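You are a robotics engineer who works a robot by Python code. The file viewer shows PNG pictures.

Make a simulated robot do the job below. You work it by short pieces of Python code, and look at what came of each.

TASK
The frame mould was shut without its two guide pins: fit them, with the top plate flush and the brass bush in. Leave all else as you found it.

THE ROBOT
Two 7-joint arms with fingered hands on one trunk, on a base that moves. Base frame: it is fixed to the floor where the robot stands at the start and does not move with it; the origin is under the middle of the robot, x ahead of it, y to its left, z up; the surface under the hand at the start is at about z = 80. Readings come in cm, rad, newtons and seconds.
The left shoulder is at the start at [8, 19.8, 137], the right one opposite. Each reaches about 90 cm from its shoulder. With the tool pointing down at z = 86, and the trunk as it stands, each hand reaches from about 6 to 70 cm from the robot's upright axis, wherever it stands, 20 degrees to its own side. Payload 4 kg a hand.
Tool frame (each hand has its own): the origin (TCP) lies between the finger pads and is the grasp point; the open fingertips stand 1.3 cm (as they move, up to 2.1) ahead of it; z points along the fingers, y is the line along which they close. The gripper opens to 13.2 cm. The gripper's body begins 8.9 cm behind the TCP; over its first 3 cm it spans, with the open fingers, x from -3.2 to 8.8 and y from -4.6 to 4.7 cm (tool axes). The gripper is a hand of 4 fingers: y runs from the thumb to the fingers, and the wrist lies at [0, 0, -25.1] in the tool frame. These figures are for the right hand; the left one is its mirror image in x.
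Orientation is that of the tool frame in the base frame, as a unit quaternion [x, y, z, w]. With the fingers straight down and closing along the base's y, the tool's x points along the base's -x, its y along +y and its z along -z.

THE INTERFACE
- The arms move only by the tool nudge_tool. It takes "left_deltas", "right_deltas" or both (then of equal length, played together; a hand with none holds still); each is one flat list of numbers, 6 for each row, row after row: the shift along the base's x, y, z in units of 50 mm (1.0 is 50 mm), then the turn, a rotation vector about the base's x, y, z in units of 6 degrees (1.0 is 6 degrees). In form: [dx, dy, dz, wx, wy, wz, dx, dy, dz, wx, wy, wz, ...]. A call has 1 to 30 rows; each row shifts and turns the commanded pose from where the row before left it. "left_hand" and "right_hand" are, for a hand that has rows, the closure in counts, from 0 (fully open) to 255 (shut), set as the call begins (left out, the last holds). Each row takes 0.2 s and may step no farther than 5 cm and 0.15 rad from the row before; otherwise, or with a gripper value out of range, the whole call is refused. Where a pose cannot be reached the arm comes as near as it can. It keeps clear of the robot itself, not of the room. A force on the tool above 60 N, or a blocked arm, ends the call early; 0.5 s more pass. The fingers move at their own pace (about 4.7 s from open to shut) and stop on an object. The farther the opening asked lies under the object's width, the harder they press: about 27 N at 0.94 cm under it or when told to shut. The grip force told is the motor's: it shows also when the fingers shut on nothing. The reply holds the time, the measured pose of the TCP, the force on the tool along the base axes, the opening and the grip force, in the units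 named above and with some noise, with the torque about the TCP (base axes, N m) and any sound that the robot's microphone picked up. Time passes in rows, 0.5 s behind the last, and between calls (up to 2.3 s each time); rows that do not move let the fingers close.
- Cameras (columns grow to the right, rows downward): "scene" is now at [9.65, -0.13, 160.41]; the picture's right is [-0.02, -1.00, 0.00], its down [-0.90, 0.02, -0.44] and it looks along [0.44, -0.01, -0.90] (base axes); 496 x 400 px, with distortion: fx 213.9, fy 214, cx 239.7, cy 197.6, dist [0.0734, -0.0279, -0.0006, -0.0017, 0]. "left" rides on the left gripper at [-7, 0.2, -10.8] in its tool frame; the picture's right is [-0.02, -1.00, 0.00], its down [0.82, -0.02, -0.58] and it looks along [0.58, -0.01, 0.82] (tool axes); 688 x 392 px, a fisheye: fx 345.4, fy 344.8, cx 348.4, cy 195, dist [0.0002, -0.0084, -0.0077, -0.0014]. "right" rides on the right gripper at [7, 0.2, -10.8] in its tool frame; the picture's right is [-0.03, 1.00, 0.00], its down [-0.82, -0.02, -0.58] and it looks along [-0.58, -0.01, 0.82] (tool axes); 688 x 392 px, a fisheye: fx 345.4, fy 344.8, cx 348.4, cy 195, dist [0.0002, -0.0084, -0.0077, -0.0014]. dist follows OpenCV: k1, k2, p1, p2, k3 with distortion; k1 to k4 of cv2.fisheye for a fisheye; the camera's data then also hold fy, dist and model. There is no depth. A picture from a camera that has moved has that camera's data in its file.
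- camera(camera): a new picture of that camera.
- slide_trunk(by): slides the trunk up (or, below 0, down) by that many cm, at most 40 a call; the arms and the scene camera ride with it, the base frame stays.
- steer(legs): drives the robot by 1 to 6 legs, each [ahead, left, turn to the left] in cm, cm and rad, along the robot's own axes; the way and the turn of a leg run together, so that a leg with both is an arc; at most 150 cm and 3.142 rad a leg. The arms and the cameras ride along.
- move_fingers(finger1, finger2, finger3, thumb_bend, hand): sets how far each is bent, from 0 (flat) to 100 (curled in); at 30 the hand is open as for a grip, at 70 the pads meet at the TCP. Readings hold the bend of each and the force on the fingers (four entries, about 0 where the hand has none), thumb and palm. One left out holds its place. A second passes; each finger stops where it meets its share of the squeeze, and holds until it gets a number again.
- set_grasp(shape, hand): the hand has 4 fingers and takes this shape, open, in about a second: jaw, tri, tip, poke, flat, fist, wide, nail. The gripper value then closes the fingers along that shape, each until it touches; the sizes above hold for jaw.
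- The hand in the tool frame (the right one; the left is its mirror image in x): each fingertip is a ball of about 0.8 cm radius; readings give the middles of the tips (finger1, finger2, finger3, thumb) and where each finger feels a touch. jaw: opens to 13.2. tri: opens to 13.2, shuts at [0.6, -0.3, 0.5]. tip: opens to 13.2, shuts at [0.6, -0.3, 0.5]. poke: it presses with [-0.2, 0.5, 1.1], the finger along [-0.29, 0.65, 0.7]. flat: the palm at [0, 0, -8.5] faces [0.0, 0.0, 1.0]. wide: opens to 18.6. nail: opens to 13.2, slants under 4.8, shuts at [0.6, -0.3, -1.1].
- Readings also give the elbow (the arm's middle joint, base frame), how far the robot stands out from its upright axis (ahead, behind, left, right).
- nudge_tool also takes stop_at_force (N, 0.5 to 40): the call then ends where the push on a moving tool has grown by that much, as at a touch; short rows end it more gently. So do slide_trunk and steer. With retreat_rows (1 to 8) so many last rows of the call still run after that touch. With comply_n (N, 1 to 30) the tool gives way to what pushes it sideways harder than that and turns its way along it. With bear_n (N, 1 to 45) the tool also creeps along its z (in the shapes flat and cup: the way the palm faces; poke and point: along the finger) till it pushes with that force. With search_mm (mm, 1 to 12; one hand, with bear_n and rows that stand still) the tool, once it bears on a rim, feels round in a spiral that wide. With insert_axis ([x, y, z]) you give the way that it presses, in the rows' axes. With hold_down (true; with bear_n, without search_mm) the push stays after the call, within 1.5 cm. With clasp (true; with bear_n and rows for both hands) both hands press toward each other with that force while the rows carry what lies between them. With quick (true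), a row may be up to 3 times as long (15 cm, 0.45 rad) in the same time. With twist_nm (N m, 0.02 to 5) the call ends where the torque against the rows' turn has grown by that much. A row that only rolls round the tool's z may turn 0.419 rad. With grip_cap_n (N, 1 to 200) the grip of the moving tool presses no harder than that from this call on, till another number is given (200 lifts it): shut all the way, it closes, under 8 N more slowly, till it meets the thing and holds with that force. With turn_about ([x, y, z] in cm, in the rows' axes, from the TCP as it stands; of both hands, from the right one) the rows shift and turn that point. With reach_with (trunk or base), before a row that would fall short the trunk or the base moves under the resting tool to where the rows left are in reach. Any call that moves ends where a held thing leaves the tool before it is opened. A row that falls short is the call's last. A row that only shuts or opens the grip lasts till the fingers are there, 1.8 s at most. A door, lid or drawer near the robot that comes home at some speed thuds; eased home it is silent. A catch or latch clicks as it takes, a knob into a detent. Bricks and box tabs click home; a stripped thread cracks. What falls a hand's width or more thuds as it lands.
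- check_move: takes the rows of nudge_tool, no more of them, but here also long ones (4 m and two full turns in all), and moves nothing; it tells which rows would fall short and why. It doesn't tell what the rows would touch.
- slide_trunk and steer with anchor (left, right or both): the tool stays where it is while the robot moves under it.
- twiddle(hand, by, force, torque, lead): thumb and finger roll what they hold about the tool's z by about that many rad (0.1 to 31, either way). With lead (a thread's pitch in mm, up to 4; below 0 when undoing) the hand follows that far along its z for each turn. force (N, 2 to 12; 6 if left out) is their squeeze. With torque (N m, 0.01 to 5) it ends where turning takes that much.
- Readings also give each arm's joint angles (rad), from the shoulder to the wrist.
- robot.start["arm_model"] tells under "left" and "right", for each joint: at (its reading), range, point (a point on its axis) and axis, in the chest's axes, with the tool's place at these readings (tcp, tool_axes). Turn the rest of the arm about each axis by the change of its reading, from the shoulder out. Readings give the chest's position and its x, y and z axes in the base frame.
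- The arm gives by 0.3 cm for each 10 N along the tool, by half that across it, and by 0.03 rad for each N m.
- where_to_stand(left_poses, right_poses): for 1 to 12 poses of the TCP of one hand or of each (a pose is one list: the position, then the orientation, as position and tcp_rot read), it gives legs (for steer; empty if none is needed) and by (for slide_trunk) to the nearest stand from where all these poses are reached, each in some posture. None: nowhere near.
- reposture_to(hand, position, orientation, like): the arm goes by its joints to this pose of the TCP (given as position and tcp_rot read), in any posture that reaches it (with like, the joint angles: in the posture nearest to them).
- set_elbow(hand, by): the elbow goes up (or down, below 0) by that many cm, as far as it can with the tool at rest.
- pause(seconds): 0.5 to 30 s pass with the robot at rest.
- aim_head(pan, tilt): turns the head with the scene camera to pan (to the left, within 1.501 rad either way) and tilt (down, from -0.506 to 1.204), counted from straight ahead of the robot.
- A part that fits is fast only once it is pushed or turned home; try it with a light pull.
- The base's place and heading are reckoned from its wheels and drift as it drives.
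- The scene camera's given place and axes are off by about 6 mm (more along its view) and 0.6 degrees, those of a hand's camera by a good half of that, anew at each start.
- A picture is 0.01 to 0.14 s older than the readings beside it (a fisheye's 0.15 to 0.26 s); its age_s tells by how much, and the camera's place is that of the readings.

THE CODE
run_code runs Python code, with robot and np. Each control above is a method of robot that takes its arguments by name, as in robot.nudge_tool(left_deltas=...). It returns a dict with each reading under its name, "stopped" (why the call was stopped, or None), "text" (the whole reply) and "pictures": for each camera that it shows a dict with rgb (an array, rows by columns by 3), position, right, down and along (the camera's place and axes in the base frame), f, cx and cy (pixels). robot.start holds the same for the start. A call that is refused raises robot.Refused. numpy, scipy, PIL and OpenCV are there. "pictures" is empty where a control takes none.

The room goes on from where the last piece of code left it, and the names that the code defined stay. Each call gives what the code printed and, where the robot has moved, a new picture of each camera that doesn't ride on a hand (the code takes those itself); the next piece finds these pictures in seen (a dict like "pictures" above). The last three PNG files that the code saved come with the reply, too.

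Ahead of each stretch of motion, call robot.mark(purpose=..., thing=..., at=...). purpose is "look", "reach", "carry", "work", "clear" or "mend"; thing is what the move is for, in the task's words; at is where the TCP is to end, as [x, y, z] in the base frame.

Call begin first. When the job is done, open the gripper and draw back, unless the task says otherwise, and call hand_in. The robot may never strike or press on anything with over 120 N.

Request:
begin()

```text
The code runs in /workdir/runs/start0.
time_s: 0.0
left_position: [36.49, 13.04, 99.48]
left_tcp_rot: [0.0, 1.0, -0.001, 0.001]
left_ft_force: [0.2, -0.2, 0.1]
left_wrist_torque: [-0.03, 0.01, -0.01]
left_gripper_width: 13.21
left_grip_force: 0.0
left_shape: jaw
left_bend: [30.0, 30.0, 30.0, 30.0]
left_finger forces: [0.0, 0.1, 0.0, 0.1, 0.0, 0.1]
left_fingertips: [[-1.77, 7.44, 0.47], [1.76, 7.45, 0.51], [1.84, -7.47, 0.5], [-1.82, -7.42, 0.45]]
left_joint angles: [-0.234, -0.85, 1.487, 1.391, 1.953, 2.744, -2.525]
left_elbow: [8.35, 19.5, 114.55]
right_position: [43.64, -14.37, 94.45]
right_tcp_rot: [0.0, 1.0, 0.0, 0.0]
right_ft_force: [-0.2, 1.1, -0.4]
right_wrist_torque: [0.02, 0.03, 0.02]
right_gripper_width: 13.2
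right_grip_force: 0.0
right_shape: jaw
right_bend: [30.0, 30.0, 30.0, 30.0]
right_finger forces: [0.1, 0.0, 0.0, 0.0, 0.1, 0.0]
right_fingertips: [[1.73, 7.45, 0.54], [-1.81, 7.44, 0.47], [-1.75, -7.36, 0.55], [1.79, -7.38, 0.49]]
right_joint angles: [-0.15, -0.319, 0.909, 1.454, 1.908, 2.794, 0.487]
right_elbow: [14.89, -18.87, 109.32]
trunk travel left (down, up): [-77.9, 6.1]
robot x, y, heading: [0.03, 0.33, 0.001]
stands out: [49.6, 27.5, 29.2, 27.5]
chest position: [0.23, -0.02, 136.85]
chest axes: [[1.0, 0.0, -0.0013], [0.0, 1.0, 0.0], [0.0013, 0.0, 1.0]]
head pan, tilt: [-0.023, 1.119]
at 0 s; pictures: scene
```

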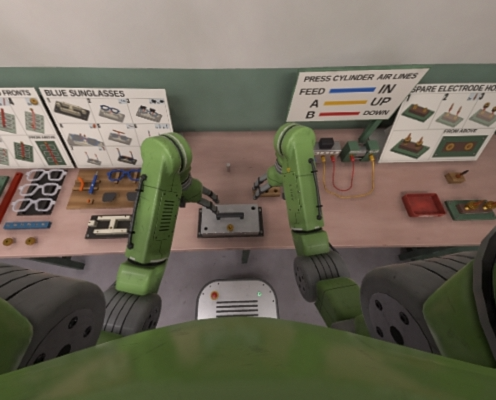

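```python
from PIL import Image
import cv2
def save(p, name, scale=2, crop=None):
    im = Image.fromarray(p['rgb'])
    if crop: im = im.crop(crop)
    im = im.resize((int(im.width*scale), int(im.height*scale)), Image.LANCZOS)
    im.save(name)
print(robot.start.keys())
S = robot.camera(camera='scene')['pictures']['scene']
L = robot.camera(camera='left')['pictures']['left']
R = robot.camera(camera='right')['pictures']['right']
for p in (S,L,R):
    print({k:v for k,v in p.items() if k!='rgb'})
save(S,'s.png',7,(160,130,320,260))
save(L,'l.png',2)
save(R,'r.png',2)
print(robot.start['arm_model'])
```

```text
dict_keys(['stopped', 'text', 'time_s', 'left_position', 'left_tcp_rot', 'left_ft_force', 'left_wrist_torque', 'left_gripper_width', 'left_grip_force', 'left_shape', 'left_bend', 'left_finger forces', 'left_fingertips', 'left_joint angles', 'left_elbow', 'right_position', 'right_tcp_rot', 'right_ft_force', 'right_wrist_torque', 'right_gripper_width', 'right_grip_force', 'right_shape', 'right_bend', 'right_finger forces', 'right_fingertips', 'right_joint angles', 'right_elbow', 'trunk travel left (down, up)', 'robot x, y, heading', 'stands out', 'chest position', 'chest axes', 'head pan, tilt', 'pictures', 'arm_model'])
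{'position': array([ 9.6500e+00, -1.3000e-01,  1.6041e+02]), 'right': array([-0.022 , -0.9998,  0.    ]), 'down': array([-0.8996,  0.0198, -0.4362]), 'along': array([ 0.4361, -0.0096, -0.8998]), 'f': 213.9, 'cx': 239.7, 'cy': 197.6, 'fy': 214.0, 'dist': array([ 0.0734, -0.0279, -0.0006, -0.0017,  0.    ]), 'model': 'radial', 'age_s': 0.103}
{'position': array([ 43.67,  13.15, 110.31]), 'right': array([ 2.410e-02, -9.997e-01, -5.000e-04]), 'down': array([-0.8163, -0.0199,  0.5773]), 'along': array([-0.5771, -0.0134, -0.8165]), 'f': 345.4, 'cx': 348.4, 'cy': 195.0, 'fy': 344.8, 'dist': array([ 0.0002, -0.0084, -0.0077, -0.0014]), 'model': 'fisheye', 'age_s': 0.217}
{'position': array([ 36.63, -14.22, 105.43]), 'right': array([ 0.0246,  0.9997, -0.0019]), 'down': array([ 0.8164, -0.0189,  0.5771]), 'along': array([ 0.5769, -0.0158, -0.8167]), 'f': 345.4, 'cx': 348.4, 'cy': 195.0, 'fy': 344.8, 'dist': array([ 0.0002, -0.0084, -0.0077, -0.0014]), 'model': 'fisheye', 'age_s': 0.234}
{'left': {'at': [-0.23353, -0.84928, 1.48632, 1.39155, 1.95355, 2.74331, -2.52567], 'range': [[-1.8675, 1.8675], [-1.15192, 2.16421], [-0.45379, 1.65806], [0.03491, 2.56563], [-2.86234, 2.86234], [-2.86234, 2.86234], [-3.00197, 3.00197]], 'point': [[7.81, 19.75, 10.03], [7.82, 19.75, 0.02], [-4.43, 22.67, -11.08], [8.12, 19.69, -22.42], [18.19, 17.29, -21.33], [36.28, 12.98, -12.13], [36.3, 12.99, -19.13]], 'axis': [[-0.0013, 0.0, 1.0], [-0.2314, -0.9728, -0.0003], [-0.2314, -0.9728, -0.0003], [-0.2314, -0.9728, -0.0003], [-0.8721, 0.2076, -0.4431], [-0.7077, 0.5007, 0.4985], [-0.0026, -0.0003, 1.0]], 'slides': [False, False, False, False, False, False, False], 'tcp': [36.35, 12.99, -37.27], 'tool_axes': [[-1.0, 0.0008, -0.0026], [0.0008, 1.0, 0.0003], [0.0026, 0.0003, -1.0]]}, 'right': {'at': [-0.15045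, -0.31887, 0.90862, 1.45403, 1.90782, 2.79462, 0.48764], 'range': [[-1.8675, 1.8675], [-1.15192, 2.16421], [-0.45379, 1.65806], [0.03491, 2.56563], [-2.86234, 2.86234], [-2.86234, 2.86234], [-3.00197, 3.00197]], 'point': [[7.81, -19.76, 10.03], [7.82, -19.76, 0.02], [2.64, -20.54, -15.93], [14.85, -18.69, -27.87], [25.06, -17.15, -26.62], [43.31, -14.38, -17.14], [43.33, -14.37, -24.14]], 'axis': [[0.0013, 0.0, -1.0], [0.15, -0.9887, 0.0002], [0.15, -0.9887, 0.0002], [0.15, -0.9887, 0.0002], [0.8796, 0.1335, 0.4566], [0.7659, 0.4058, -0.4987], [0.0018, 0.0001, -1.0]], 'slides': [False, False, False, False, False, False, False], 'tcp': [43.36, -14.37, -42.28], 'tool_axes': [[-1.0, 0.0, -0.0018], [0.0001, 1.0, 0.0001], [0.0018, 0.0001, -1.0]]}}
at 0 s; pictures: s.png, l.png, r.png
```

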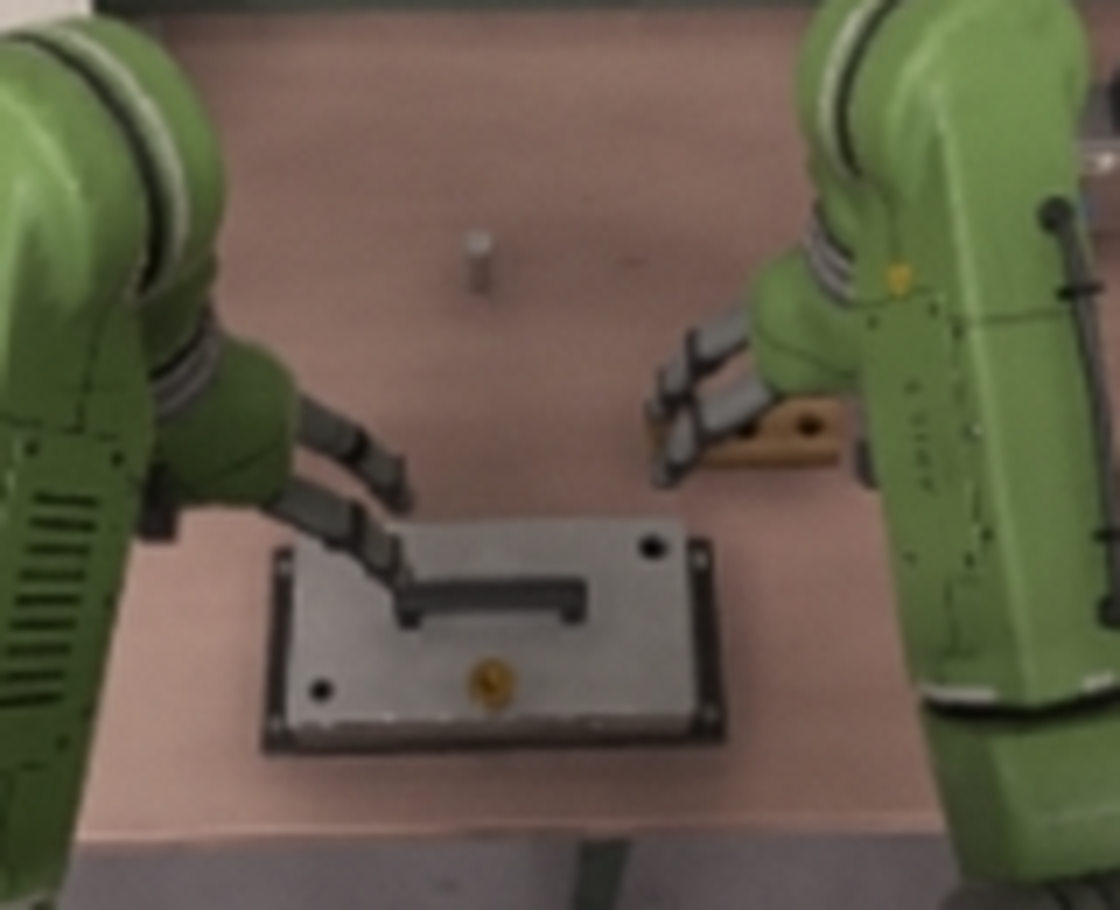

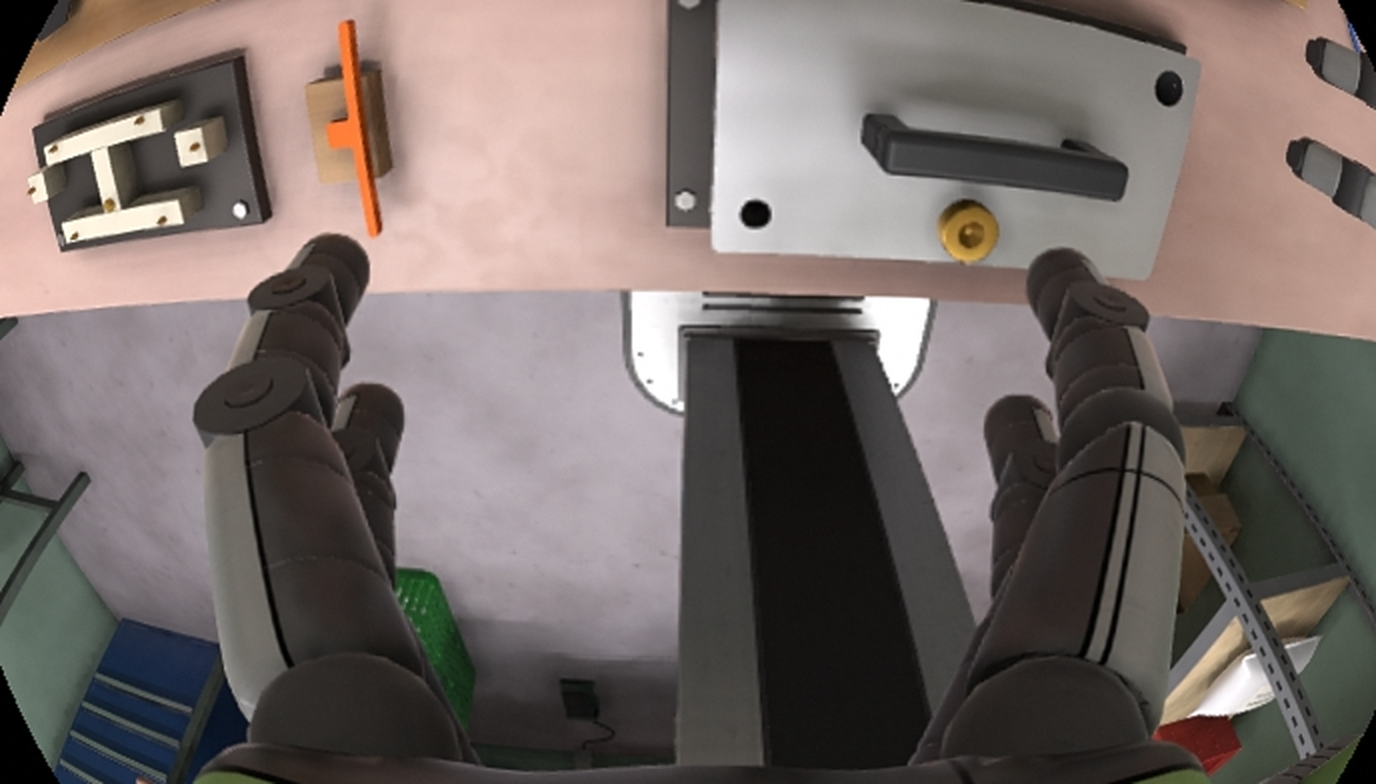

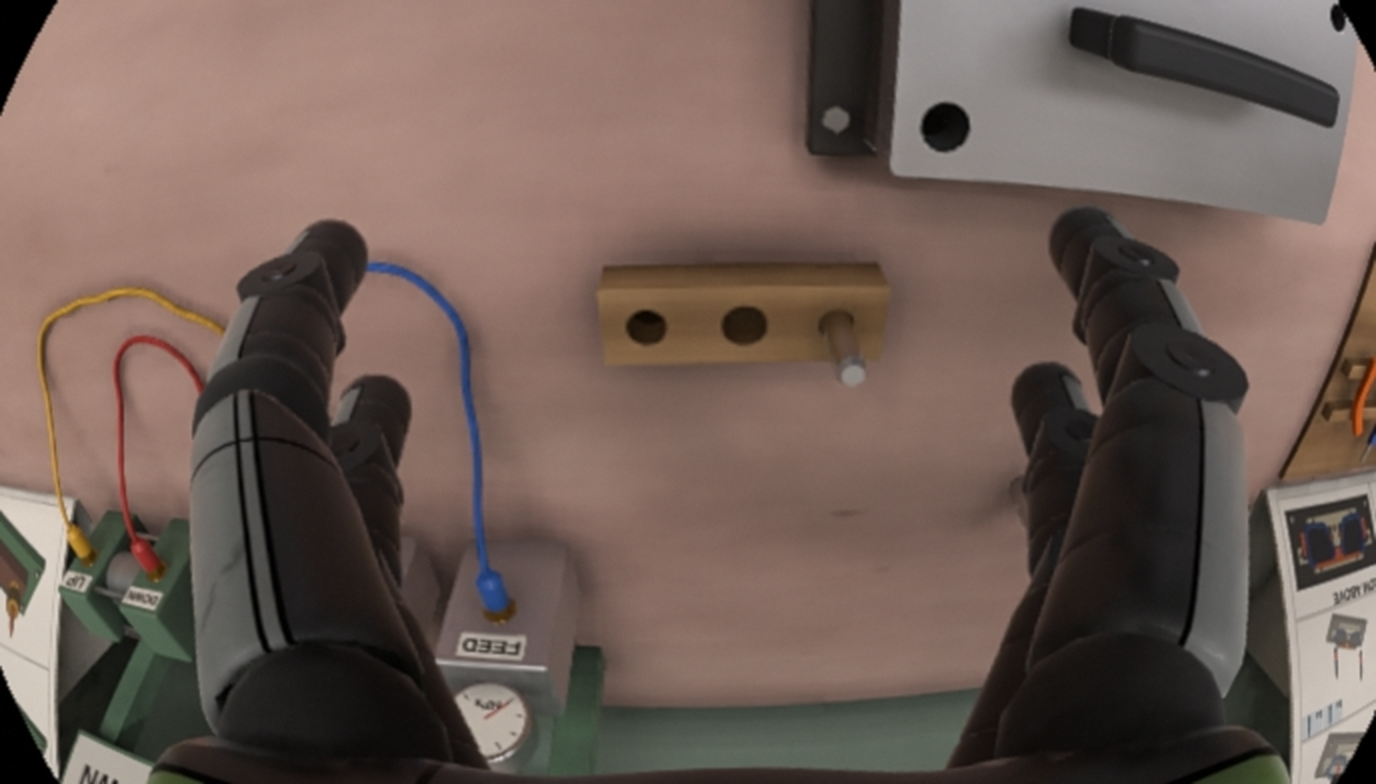

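```python
def K(p): return np.array([[p['f'],0,p['cx']],[0,p.get('fy',p['f']),p['cy']],[0,0,1.]])
def ray(p,u,v):
    pt=np.array([[[u,v]]],float)
    if p['model']=='fisheye': n=cv2.fisheye.undistortPoints(pt,K(p),np.array(p['dist'],float))[0,0]
    else: n=cv2.undistortPoints(pt,K(p),np.array(p['dist'],float))[0,0]
    d=n[0]*np.array(p['right'])+n[1]*np.array(p['down'])+np.array(p['along'])
    return np.array(p['position'],float), d/np.linalg.norm(d)
def onz(p,u,v,z):
    o,d=ray(p,u,v); return o+d*(z-o[2])/d[2]
def proj(p,X):
    X=np.atleast_2d(np.array(X,float))-p['position']
    c=np.stack([X@p['right'],X@p['down'],X@p['along']],1)
    if p['model']=='fisheye': r=cv2.fisheye.projectPoints(c[None],np.zeros(3),np.zeros(3),K(p),np.array(p['dist'],float))[0]
    else: r=cv2.projectPoints(c,np.zeros(3),np.zeros(3),K(p),np.array(p['dist'],float))[0]
    return r.reshape(-1,2)
def tri(*obs):
    A=np.zeros((3,3));b=np.zeros(3);rs=[]
    for p,u,v in obs:
        o,d=ray(p,u,v);M=np.eye(3)-np.outer(d,d);A+=M;b+=M@o;rs.append((o,M))
    X=np.linalg.solve(A,b)
    return X,[round(float(np.linalg.norm(M@(X-o))),2) for o,M in rs]
def avgpic(cam,n=8):
    ps=[robot.camera(camera=cam)['pictures'][cam] for _ in range(n)]
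    p=dict(ps[-1]); p['rgb']=np.clip(np.mean([q['rgb'].astype(float) for q in ps],0)+.5,0,255).astype(np.uint8)
    for k in ('position','right','down','along'): p[k]=np.mean([q[k] for q in ps],0)
    return p
np.set_printoptions(precision=2,suppress=True)
S=avgpic('scene');L=avgpic('left');R=avgpic('right')
S0,L0,R0=S,L,R
save(S,'s.png',3)
save(L,'l.png',4,(320,0,620,160))
save(R,'r.png',5,(280,0,540,270))
```

```text
at 0 s; pictures: s.png, l.png, r.png
```

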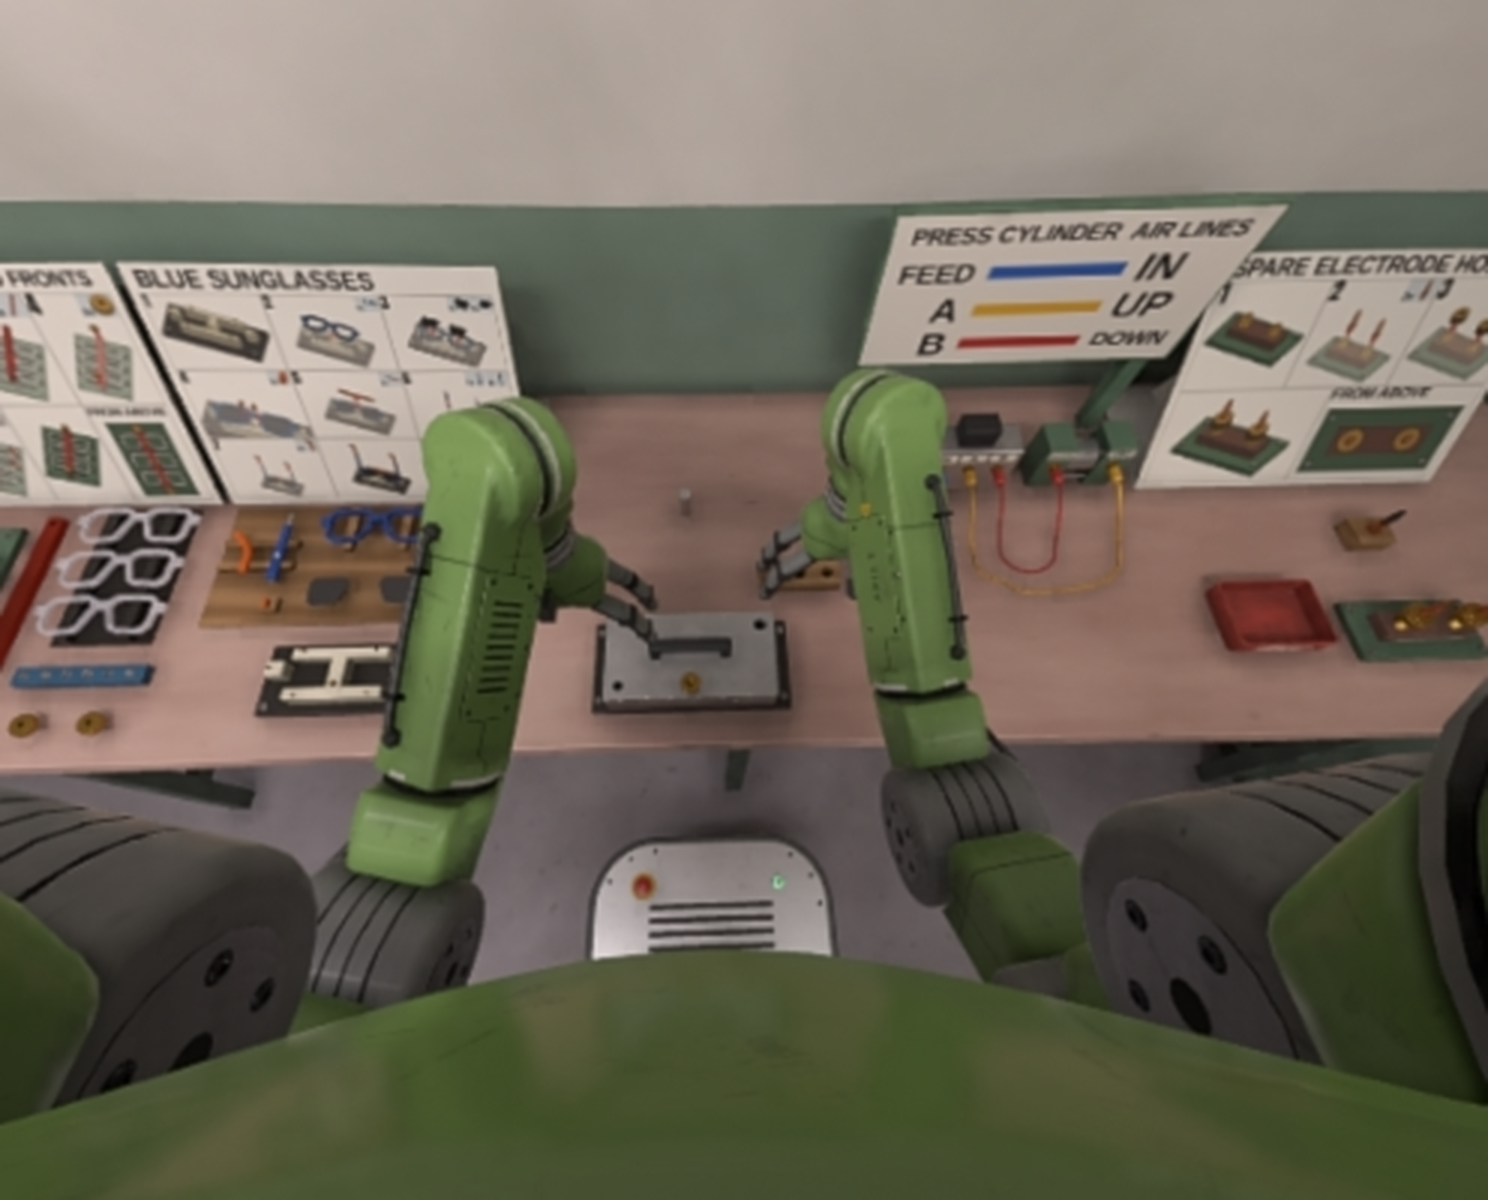

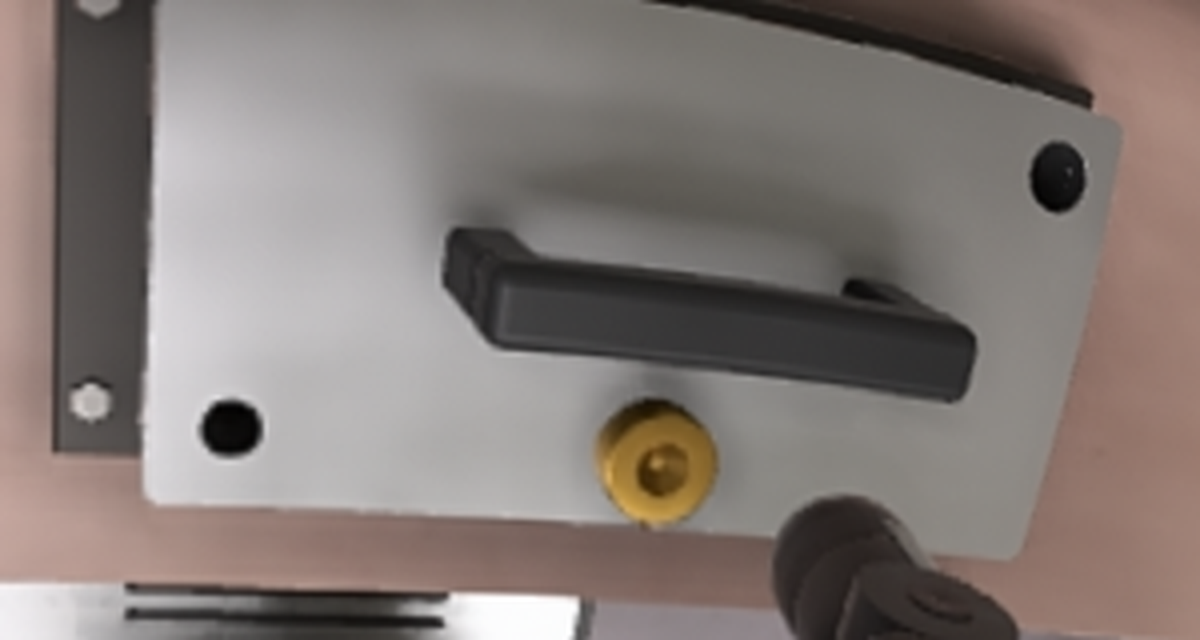

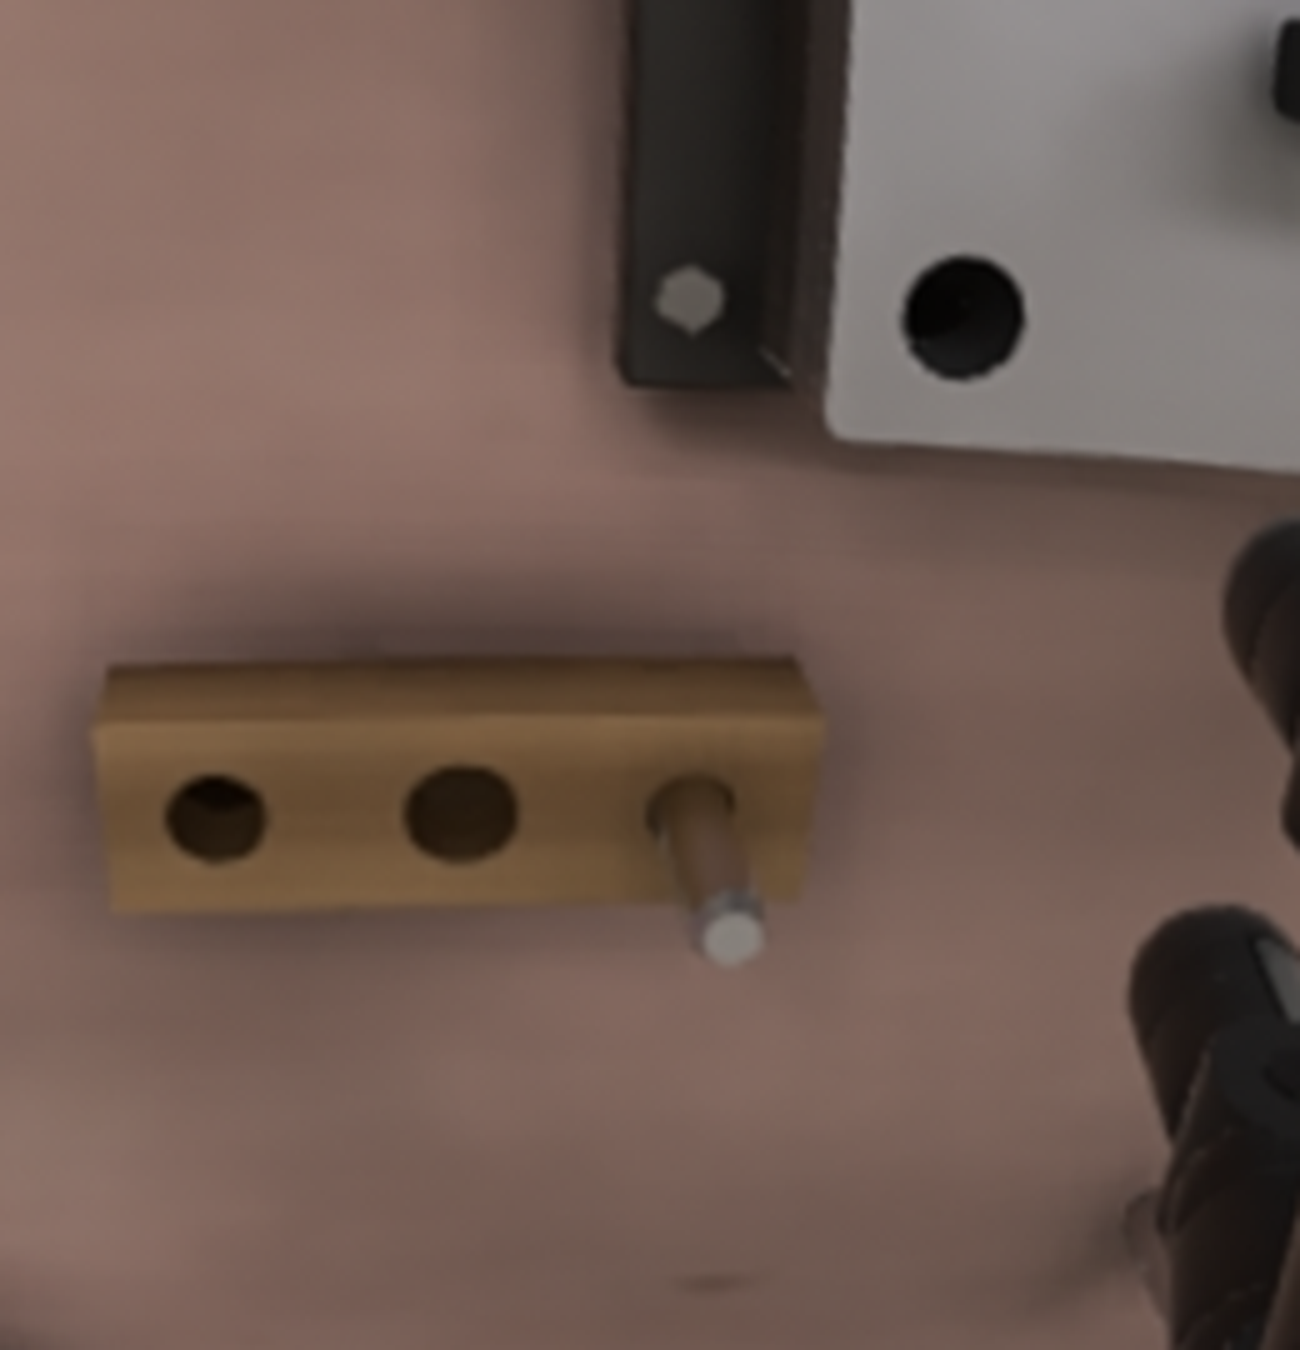

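```python
l=lambda X,Y:(L0,320+X/4-.5,Y/4-.5)
r=lambda X,Y:(R0,280+X/5-.5,Y/5-.5)
r2=lambda X,Y:(R0,X/2-.5,Y/2-.5)
s=lambda X,Y:(S0,160+X/7-.5,130+Y/7-.5)
print('bighole',tri(l(1058,177),r(963,318)),tri(l(1058,177),r(963,318),s(653,547)))
print('smallhole',tri(l(232,428),r2(1338,17)),tri(l(232,428),s(321,690)))
print('corner',tri(l(1125,120),r(826,440)))
print('bush',tri(l(663,470),s(491,682)))
print('rack hole3',tri(r(216,818),s(809,425)))
for z in (83,84,85):
    print(z,'big',onz(*r(903,318),z),onz(*r(1025,318),z),onz(*r(963,256),z),onz(*r(963,380),z))
    print(z,'small',onz(*l(201,428),z),onz(*l(263,428),z))
print('rack bottom',onz(*r(108,665),80),onz(*r(795,657),80))
for z in (82,82.5,83):
    print('rack top',onz(*r(94,725),z),onz(*r(825,715),z),onz(*r(112,912),z),onz(*r(800,902),z))
    for a,b in (((166,818),(267,818)),((404,813),(519,813)),((647,812),(737,812))):
        A,B=onz(*r(*a),z),onz(*r(*b),z);print((A+B)/2,np.linalg.norm(A-B))
print('pin2 base',onz(*s(479,285),80), onz(*r(1125,1230),80))
for z in (84,85,86,87):print(onz(*s(479,242),z),onz(*r(730,937),z),np.linalg.norm(onz(*r(695,925),z)-onz(*r(765,925),z)))
save(S0,'s.png',12,(190,150,290,250))
```

```text
bighole (array([41.55, -6.71, 84.74]), [0.21, 0.21]) (array([41.65, -6.36, 84.91]), [0.27, 0.47, 0.53])
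smallhole (array([33.95, 10.72, 85.04]), [0.3, 0.3]) (array([34.19, 11.26, 85.38]), [0.58, 0.58])
corner (array([43.29, -8.37, 84.71]), [0.22, 0.22])
bush (array([34.19,  2.61, 86.25]), [0.44, 0.44])
rack hole3 (array([ 56.08, -17.7 ,  71.64]), [0.06, 0.06])
83 big [41.8 -6.9 83. ] [41.68 -5.12 83.  ] [40.87 -6.12 83.  ] [42.63 -5.94 83.  ]
83 small [33.49 11.13 83.  ] [33.54  9.83 83.  ]
84 big [41.57 -7.22 84.  ] [41.45 -5.52 84.  ] [40.68 -6.48 84.  ] [42.37 -6.31 84.  ]
84 small [33.86 11.21 84.  ] [33.91  9.95 84.  ]
85 big [41.34 -7.55 85.  ] [41.23 -5.93 85.  ] [40.49 -6.84 85.  ] [42.1  -6.68 85.  ]
85 small [34.23 11.28 85.  ] [34.28 10.08 85.  ]
rack bottom [ 48.28 -18.4   80.  ] [48.31 -7.15 80.  ]
rack top [ 48.37 -18.38  82.  ] [48.38 -7.12 82.  ] [ 51.78 -18.43  82.  ] [51.83 -7.13 82.  ]
[ 50.07 -16.6   82.  ] 1.5882462405641227
[ 50.07 -12.77  82.  ] 1.8027116780388632
[50.1 -9.1 82. ] 1.4583300765237828
rack top [ 48.12 -18.29  82.5 ] [48.13 -7.28 82.5 ] [ 51.46 -18.34  82.5 ] [51.5  -7.28 82.5 ]
[ 49.78 -16.55  82.5 ] 1.5543528082003983
[ 49.78 -12.8   82.5 ] 1.7642415184563014
[49.81 -9.21 82.5 ] 1.4272090761711607
rack top [ 47.87 -18.2   83.  ] [47.88 -7.43 83.  ] [ 51.14 -18.25  83.  ] [51.18 -7.43 83.  ]
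[ 49.5 -16.5  83. ] 1.5204593758366738
[ 49.5  -12.83  83.  ] 1.7257713588737376
[49.53 -9.32 83.  ] 1.39608807581854
pin2 base [62.26  3.94 80.  ] [61.79  2.26 80.  ]
[62.75  3.74 84.  ] [51.15 -8.76 84.  ] 1.0931699004194992
[62.05  3.69 85.  ] [50.47 -9.02 85.  ] 1.0421587058128958
[61.36  3.64 86.  ] [49.79 -9.27 86.  ] 0.9911475112062923
[60.66  3.59 87.  ] [49.12 -9.53 87.  ] 0.9401363165996888
at 0 s; pictures: s.png
```

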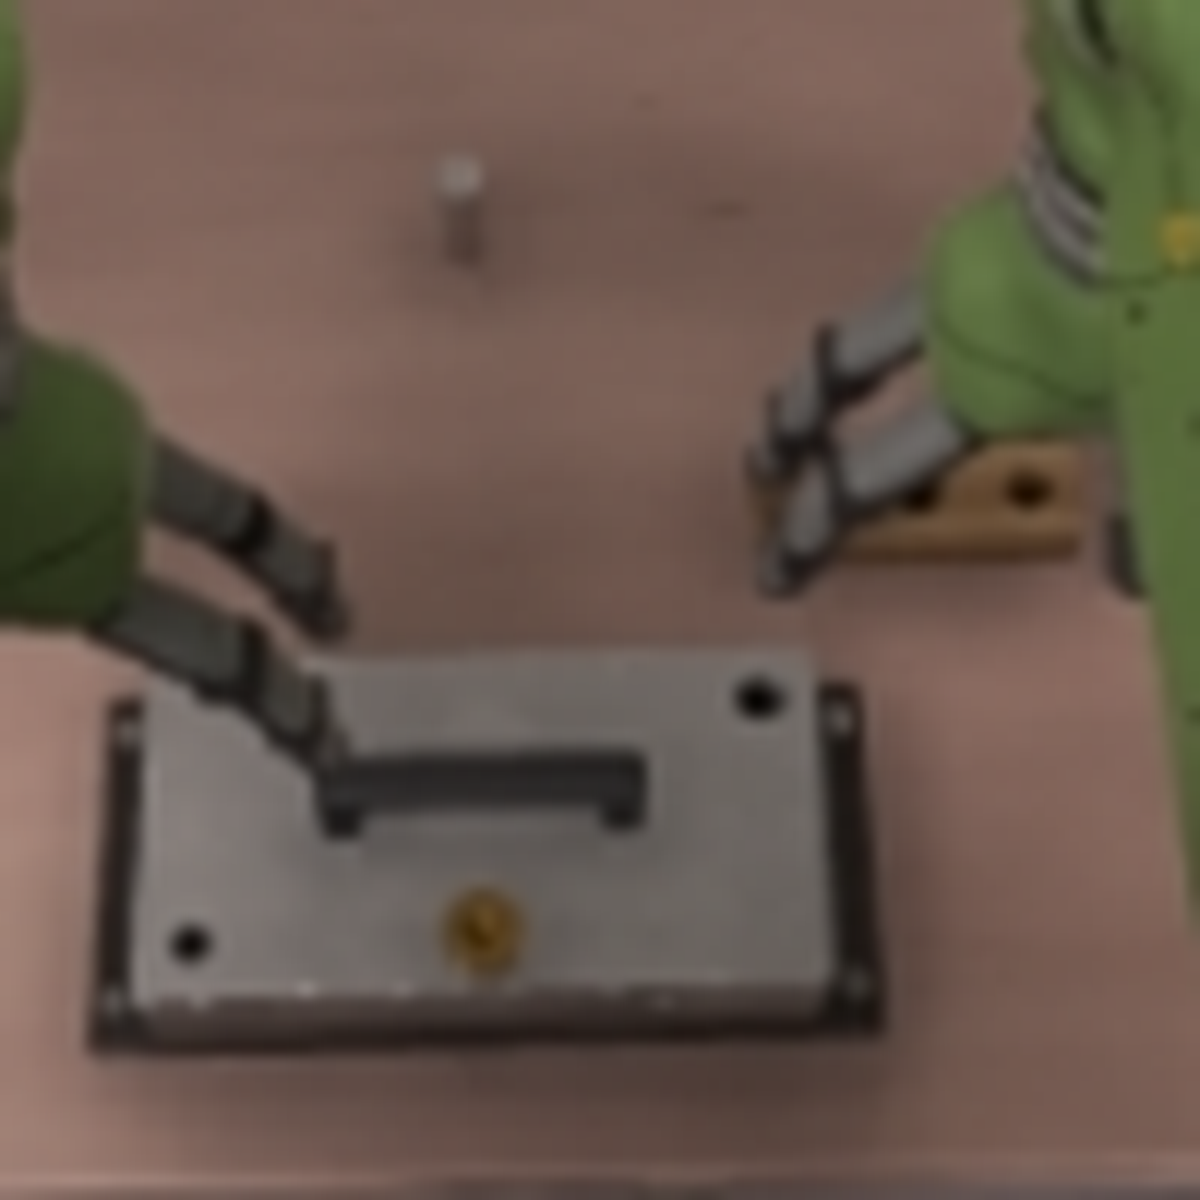

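```python
def enh(p,crop,scale,g=0.5):
    a=p['rgb'][crop[1]:crop[3],crop[0]:crop[2]].astype(float)/255
    a=(a**g*255).astype(np.uint8)
    return cv2.resize(a,None,fx=scale,fy=scale,interpolation=cv2.INTER_CUBIC)
Lb=avgpic('left',20);Rb=avgpic('right',20)
a=np.hstack([enh(Rb,(447,38,497,88),9,.45),enh(Lb,(560,20,610,70),9,.45),enh(Lb,(353,82,403,132),9,.45)])
b=np.hstack([enh(Rb,(397,148,447,198),9,.8),enh(Rb,(485,230,535,280),9,.7),enh(Lb,(459,90,509,140),9,.9)])
Image.fromarray(np.vstack([a,b])).save('a.png')
Image.fromarray(enh(Rb,(390,0,510,100),10,.55)).save('b.png')
```

```text
at 0 s; pictures: a.png, b.png
```

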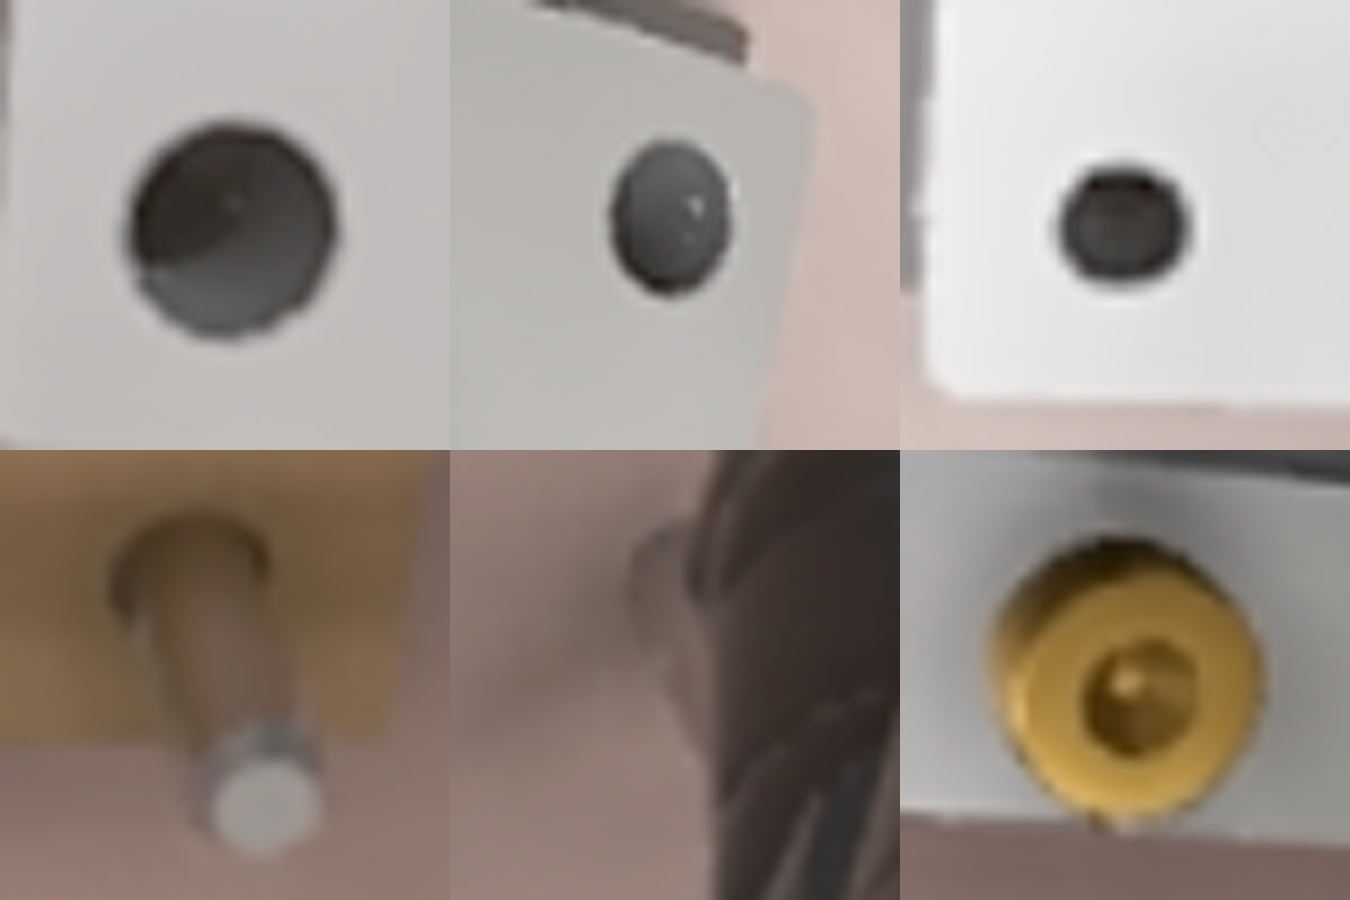

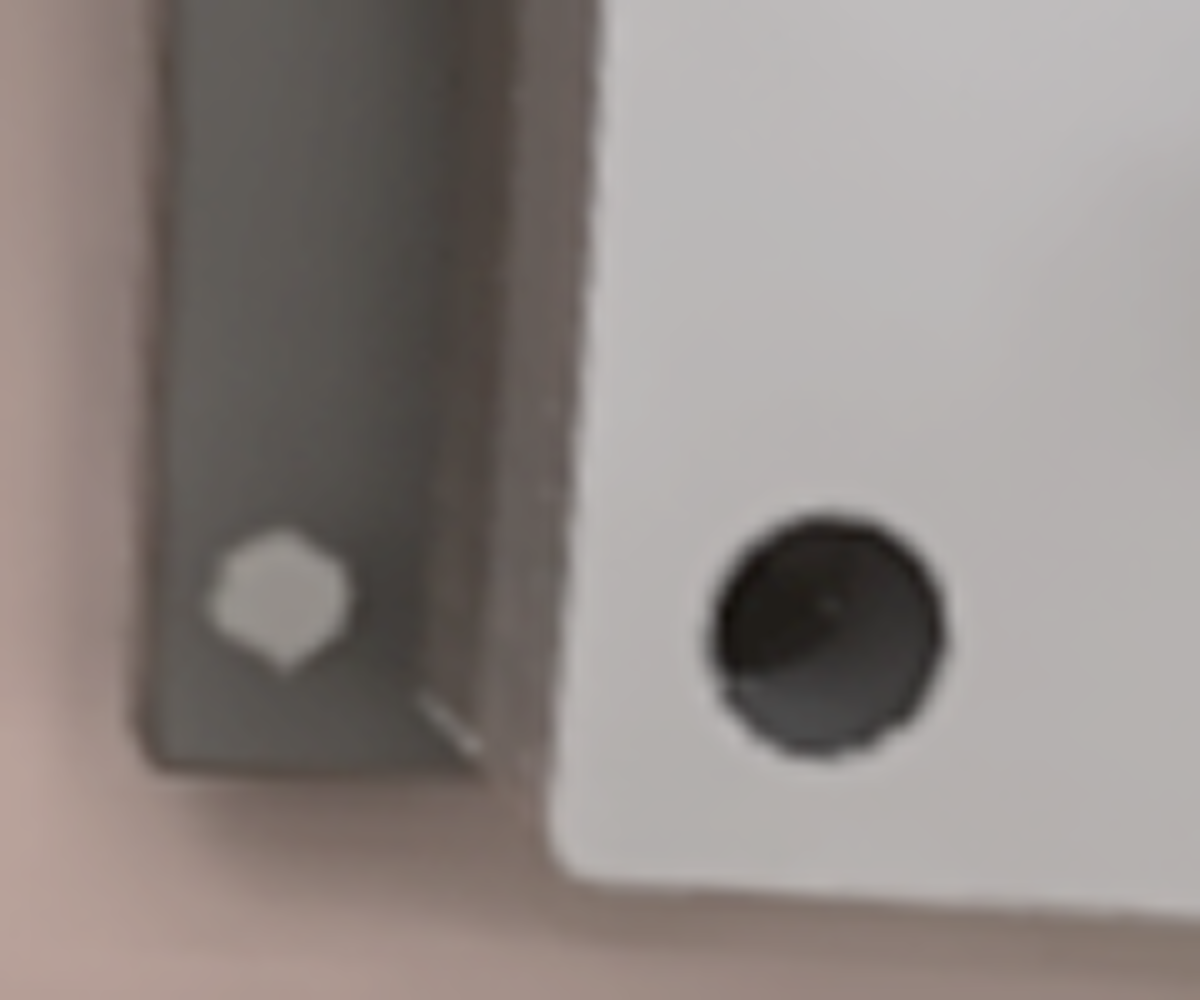

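```python
from scipy.spatial.transform import Rotation as Rot
st=robot.start
def chk(hand,pts,yaws=None):
    cur=np.array(st[hand+'_position']);rows=[];y0=0
    for i,p in enumerate(pts):
        y=0 if yaws is None else yaws[i]
        rows+=list((np.array(p)-cur)/5)+[0,0,(y-y0)/6];cur=np.array(p);y0=y
    print(hand,pts,yaws,'\n  ',robot.check_move(**{hand+'_deltas':[float(x) for x in rows]})['text'])
chk('right',[(62.8,3.3,92),(62.8,3.3,84.5)])
chk('right',[(50,-9,92),(50,-9,85.5),(50,-9,96),(34.7,11.3,96),(34.7,11.3,86)])
chk('left',[(61.6,3.3,92),(61.6,3.3,84.5)])
print('handle',tri(l(965,362),r2(1135,42)),tri(l(505,305),r2(1325,107)))
```

```text
right [(62.8, 3.3, 92), (62.8, 3.3, 84.5)] None 
   right hand would fall short: row 2 (row 2: the arm is stretched; short by 1.1 cm and 0.0 rad; the last pose is in reach with the trunk moved by -5.0 cm; with reach_with the robot looks for a place from which the rows are in reach)
right fingertips at the last pose, as now bent (base frame): [[60.9, 10.7, 84.2], [64.5, 10.7, 84.2], [64.5, -4.1, 84.2], [60.9, -4.1, 84.2]]
right [(50, -9, 92), (50, -9, 85.5), (50, -9, 96), (34.7, 11.3, 96), (34.7, 11.3, 86)] None 
   right hand would fall short: row 4, 5 (row 4: the arm would meet the other arm; short by 8.1 cm and 0.0 rad; no clear posture reaches the last pose from here; it does with the base 10.0 cm ahead and 0.0 to the left; it does with the tool turned by [0.0, -0.262, 0.0] rad about the base axes; with reach_with the robot looks for a place from which the rows are in reach)
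right fingertips at the last pose, as now bent (base frame): [[32.8, 18.7, 85.7], [36.4, 18.7, 85.7], [36.4, 3.9, 85.7], [32.8, 3.9, 85.7]]
left [(61.6, 3.3, 92), (61.6, 3.3, 84.5)] None 
   every row is in reach
left fingertips at the last pose, as now bent (base frame): [[63.4, 10.7, 84.1], [59.8, 10.7, 84.1], [59.8, -4.1, 84.1], [63.4, -4.1, 84.1]]
handle (array([37.75, -2.62, 88.42]), [0.34, 0.34]) (array([37.78,  6.59, 88.28]), [0.18, 0.18])
at 0 s; pictures: scene
```

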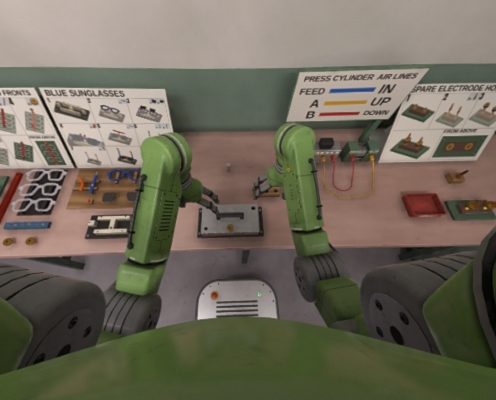

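```python
robot.mark(purpose='reach',thing='thin guide pin',at=[50.4,-9.0,90.0])
st=robot.set_grasp(shape='tri',hand='right')
print(st['text'])
R=avgpic('right',3);save(R,'r.png',2)
```

```text
time_s: 0.9
left_position: [36.5, 13.03, 99.46]
left_tcp_rot: [0.0, 1.0, -0.001, 0.0]
left_ft_force: [-0.1, 0.4, 1.1]
left_wrist_torque: [0.03, 0.03, -0.01]
left_gripper_width: 13.21
left_grip_force: 0.1
left_shape: jaw
left_bend: [30.0, 30.0, 30.0, 30.0]
left_finger forces: [0.1, 0.0, 0.1, 0.1, 0.0, 0.1]
left_fingertips: [[-1.77, 7.44, 0.47], [1.76, 7.45, 0.51], [1.84, -7.47, 0.5], [-1.82, -7.42, 0.45]]
left_joint angles: [-0.234, -0.848, 1.487, 1.389, 1.953, 2.744, -2.525]
left_elbow: [8.35, 19.5, 114.55]
right_position: [43.65, -14.36, 94.44]
right_tcp_rot: [0.0, 1.0, 0.0, -0.001]
right_ft_force: [0.5, 0.3, 0.7]
right_wrist_torque: [0.02, -0.04, 0.0]
right_gripper_width: 13.2
right_grip_force: 0.0
right_shape: tri
right_bend: [30.0, 30.0, 30.0, 30.0]
right_finger forces: [0.0, 0.0, 0.0, 0.0, 0.0, 0.0]
right_fingertips: [[1.73, 7.45, 0.54], [-1.81, 7.44, 0.47], [-1.75, -7.36, 0.55], [1.79, -7.38, 0.49]]
right_joint angles: [-0.15, -0.318, 0.909, 1.452, 1.908, 2.796, 0.487]
right_elbow: [14.89, -18.87, 109.32]
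trunk travel left (down, up): [-77.9, 6.1]
robot x, y, heading: [0.03, 0.33, 0.001]
stands out: [49.6, 27.5, 29.2, 27.5]
chest position: [0.23, -0.02, 136.85]
chest axes: [[1.0, 0.0, -0.0013], [0.0, 1.0, 0.0], [0.0013, 0.0, 1.0]]
head pan, tilt: [-0.023, 1.119]
at 1 s; pictures: scene, r.png
```

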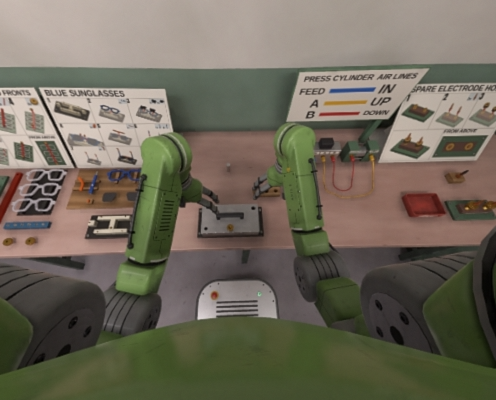

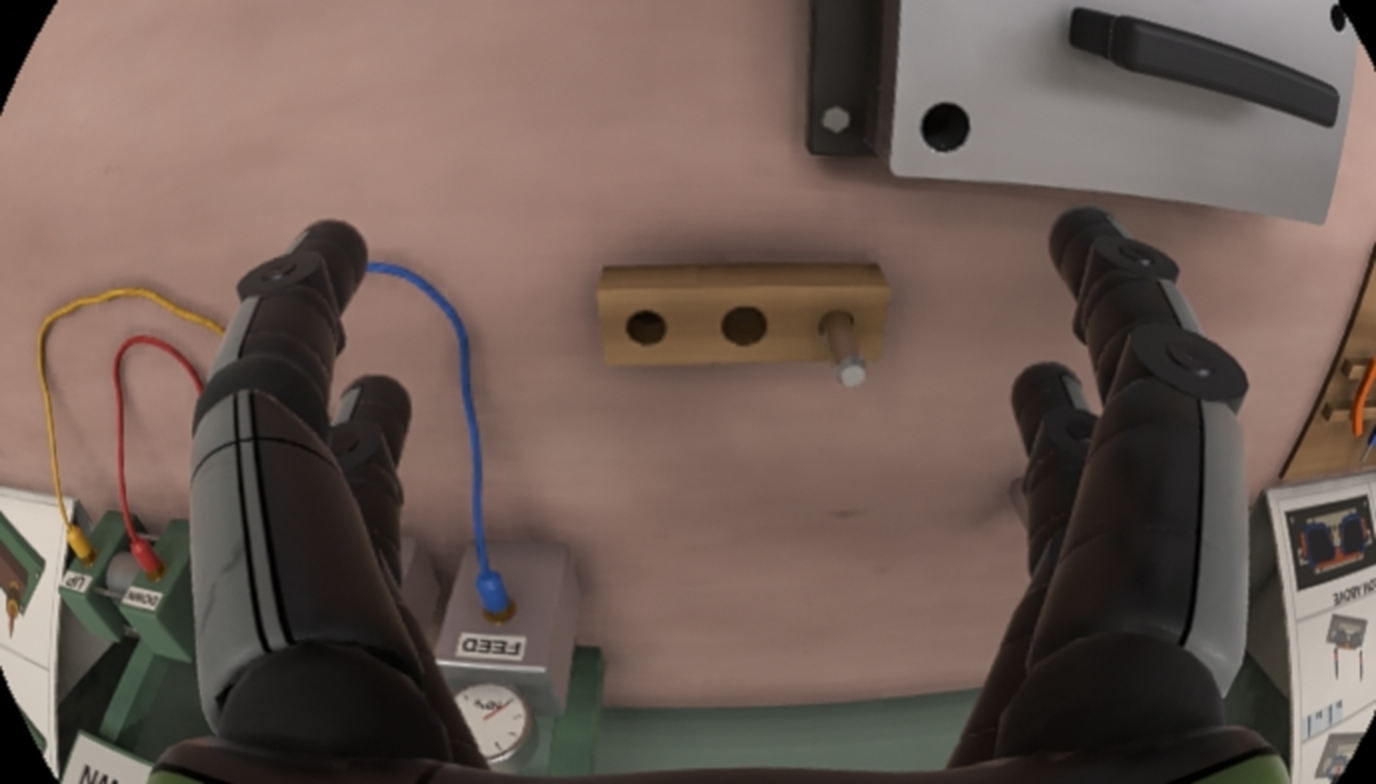

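```python
def pose(hand):
    return np.array(st[hand+'_position'],float), Rot.from_quat(st[hand+'_tcp_rot'])
def path_rows(p0,pts,n,rotvec_deg=(0,0,0),smooth=True):
    P=np.array([p0]+list(pts),float)
    if smooth and len(P)>2:
        for _ in range(3):
            Q=[P[0]]
            for i in range(len(P)-1):
                a,b=P[i],P[i+1]
                if i>0:Q.append(.75*a+.25*b)
                if i<len(P)-2:Q.append(.25*a+.75*b)
            Q.append(P[-1]);P=np.array(Q)
    d=np.r_[0,np.cumsum(np.linalg.norm(np.diff(P,axis=0),axis=1))]
    t=np.linspace(0,1,n+1);e=0.3*t+0.7*(1-np.cos(np.pi*t))/2
    X=np.stack([np.interp(e*d[-1],d,P[:,k]) for k in range(3)],1)
    rows=np.hstack([np.diff(X,axis=0)/5,np.outer(np.diff(e),np.array(rotvec_deg)/6)])
    return rows
fl=lambda a:[float(x) for x in np.array(a).ravel()]
pl,_=pose('left');pr,_=pose('right')
print(robot.check_move(left_deltas=fl([list((np.array([36.5,33,99.5])-pl)/5)+[0,0,15],[0]*6,[0]*6]),
  right_deltas=fl([list((np.array([50,-9,92])-pr)/5)+[0,0,0],[(35-50)/5,(11+9)/5,0.6,0,0,0],[0,0,-1.8,0,0,0]]))['text'])
```

```text
left hand would fall short: row 1, 2, 3 (row 1: the arm would meet the robot's body; short by 9.9 cm and 0.785 rad; another posture of the arm reaches the last pose; with reach_with the robot looks for a place from which the rows are in reach)
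left fingertips at the last pose, as now bent (base frame): [[29.1, 34.8, 99.2], [29.1, 31.2, 99.2], [43.9, 31.2, 99.2], [43.9, 34.8, 99.2]]
right fingertips at the last pose, as now bent (base frame): [[33.1, 18.4, 85.7], [36.7, 18.4, 85.7], [36.7, 3.6, 85.7], [33.1, 3.6, 85.7]]
at 1 s; pictures: scene
```

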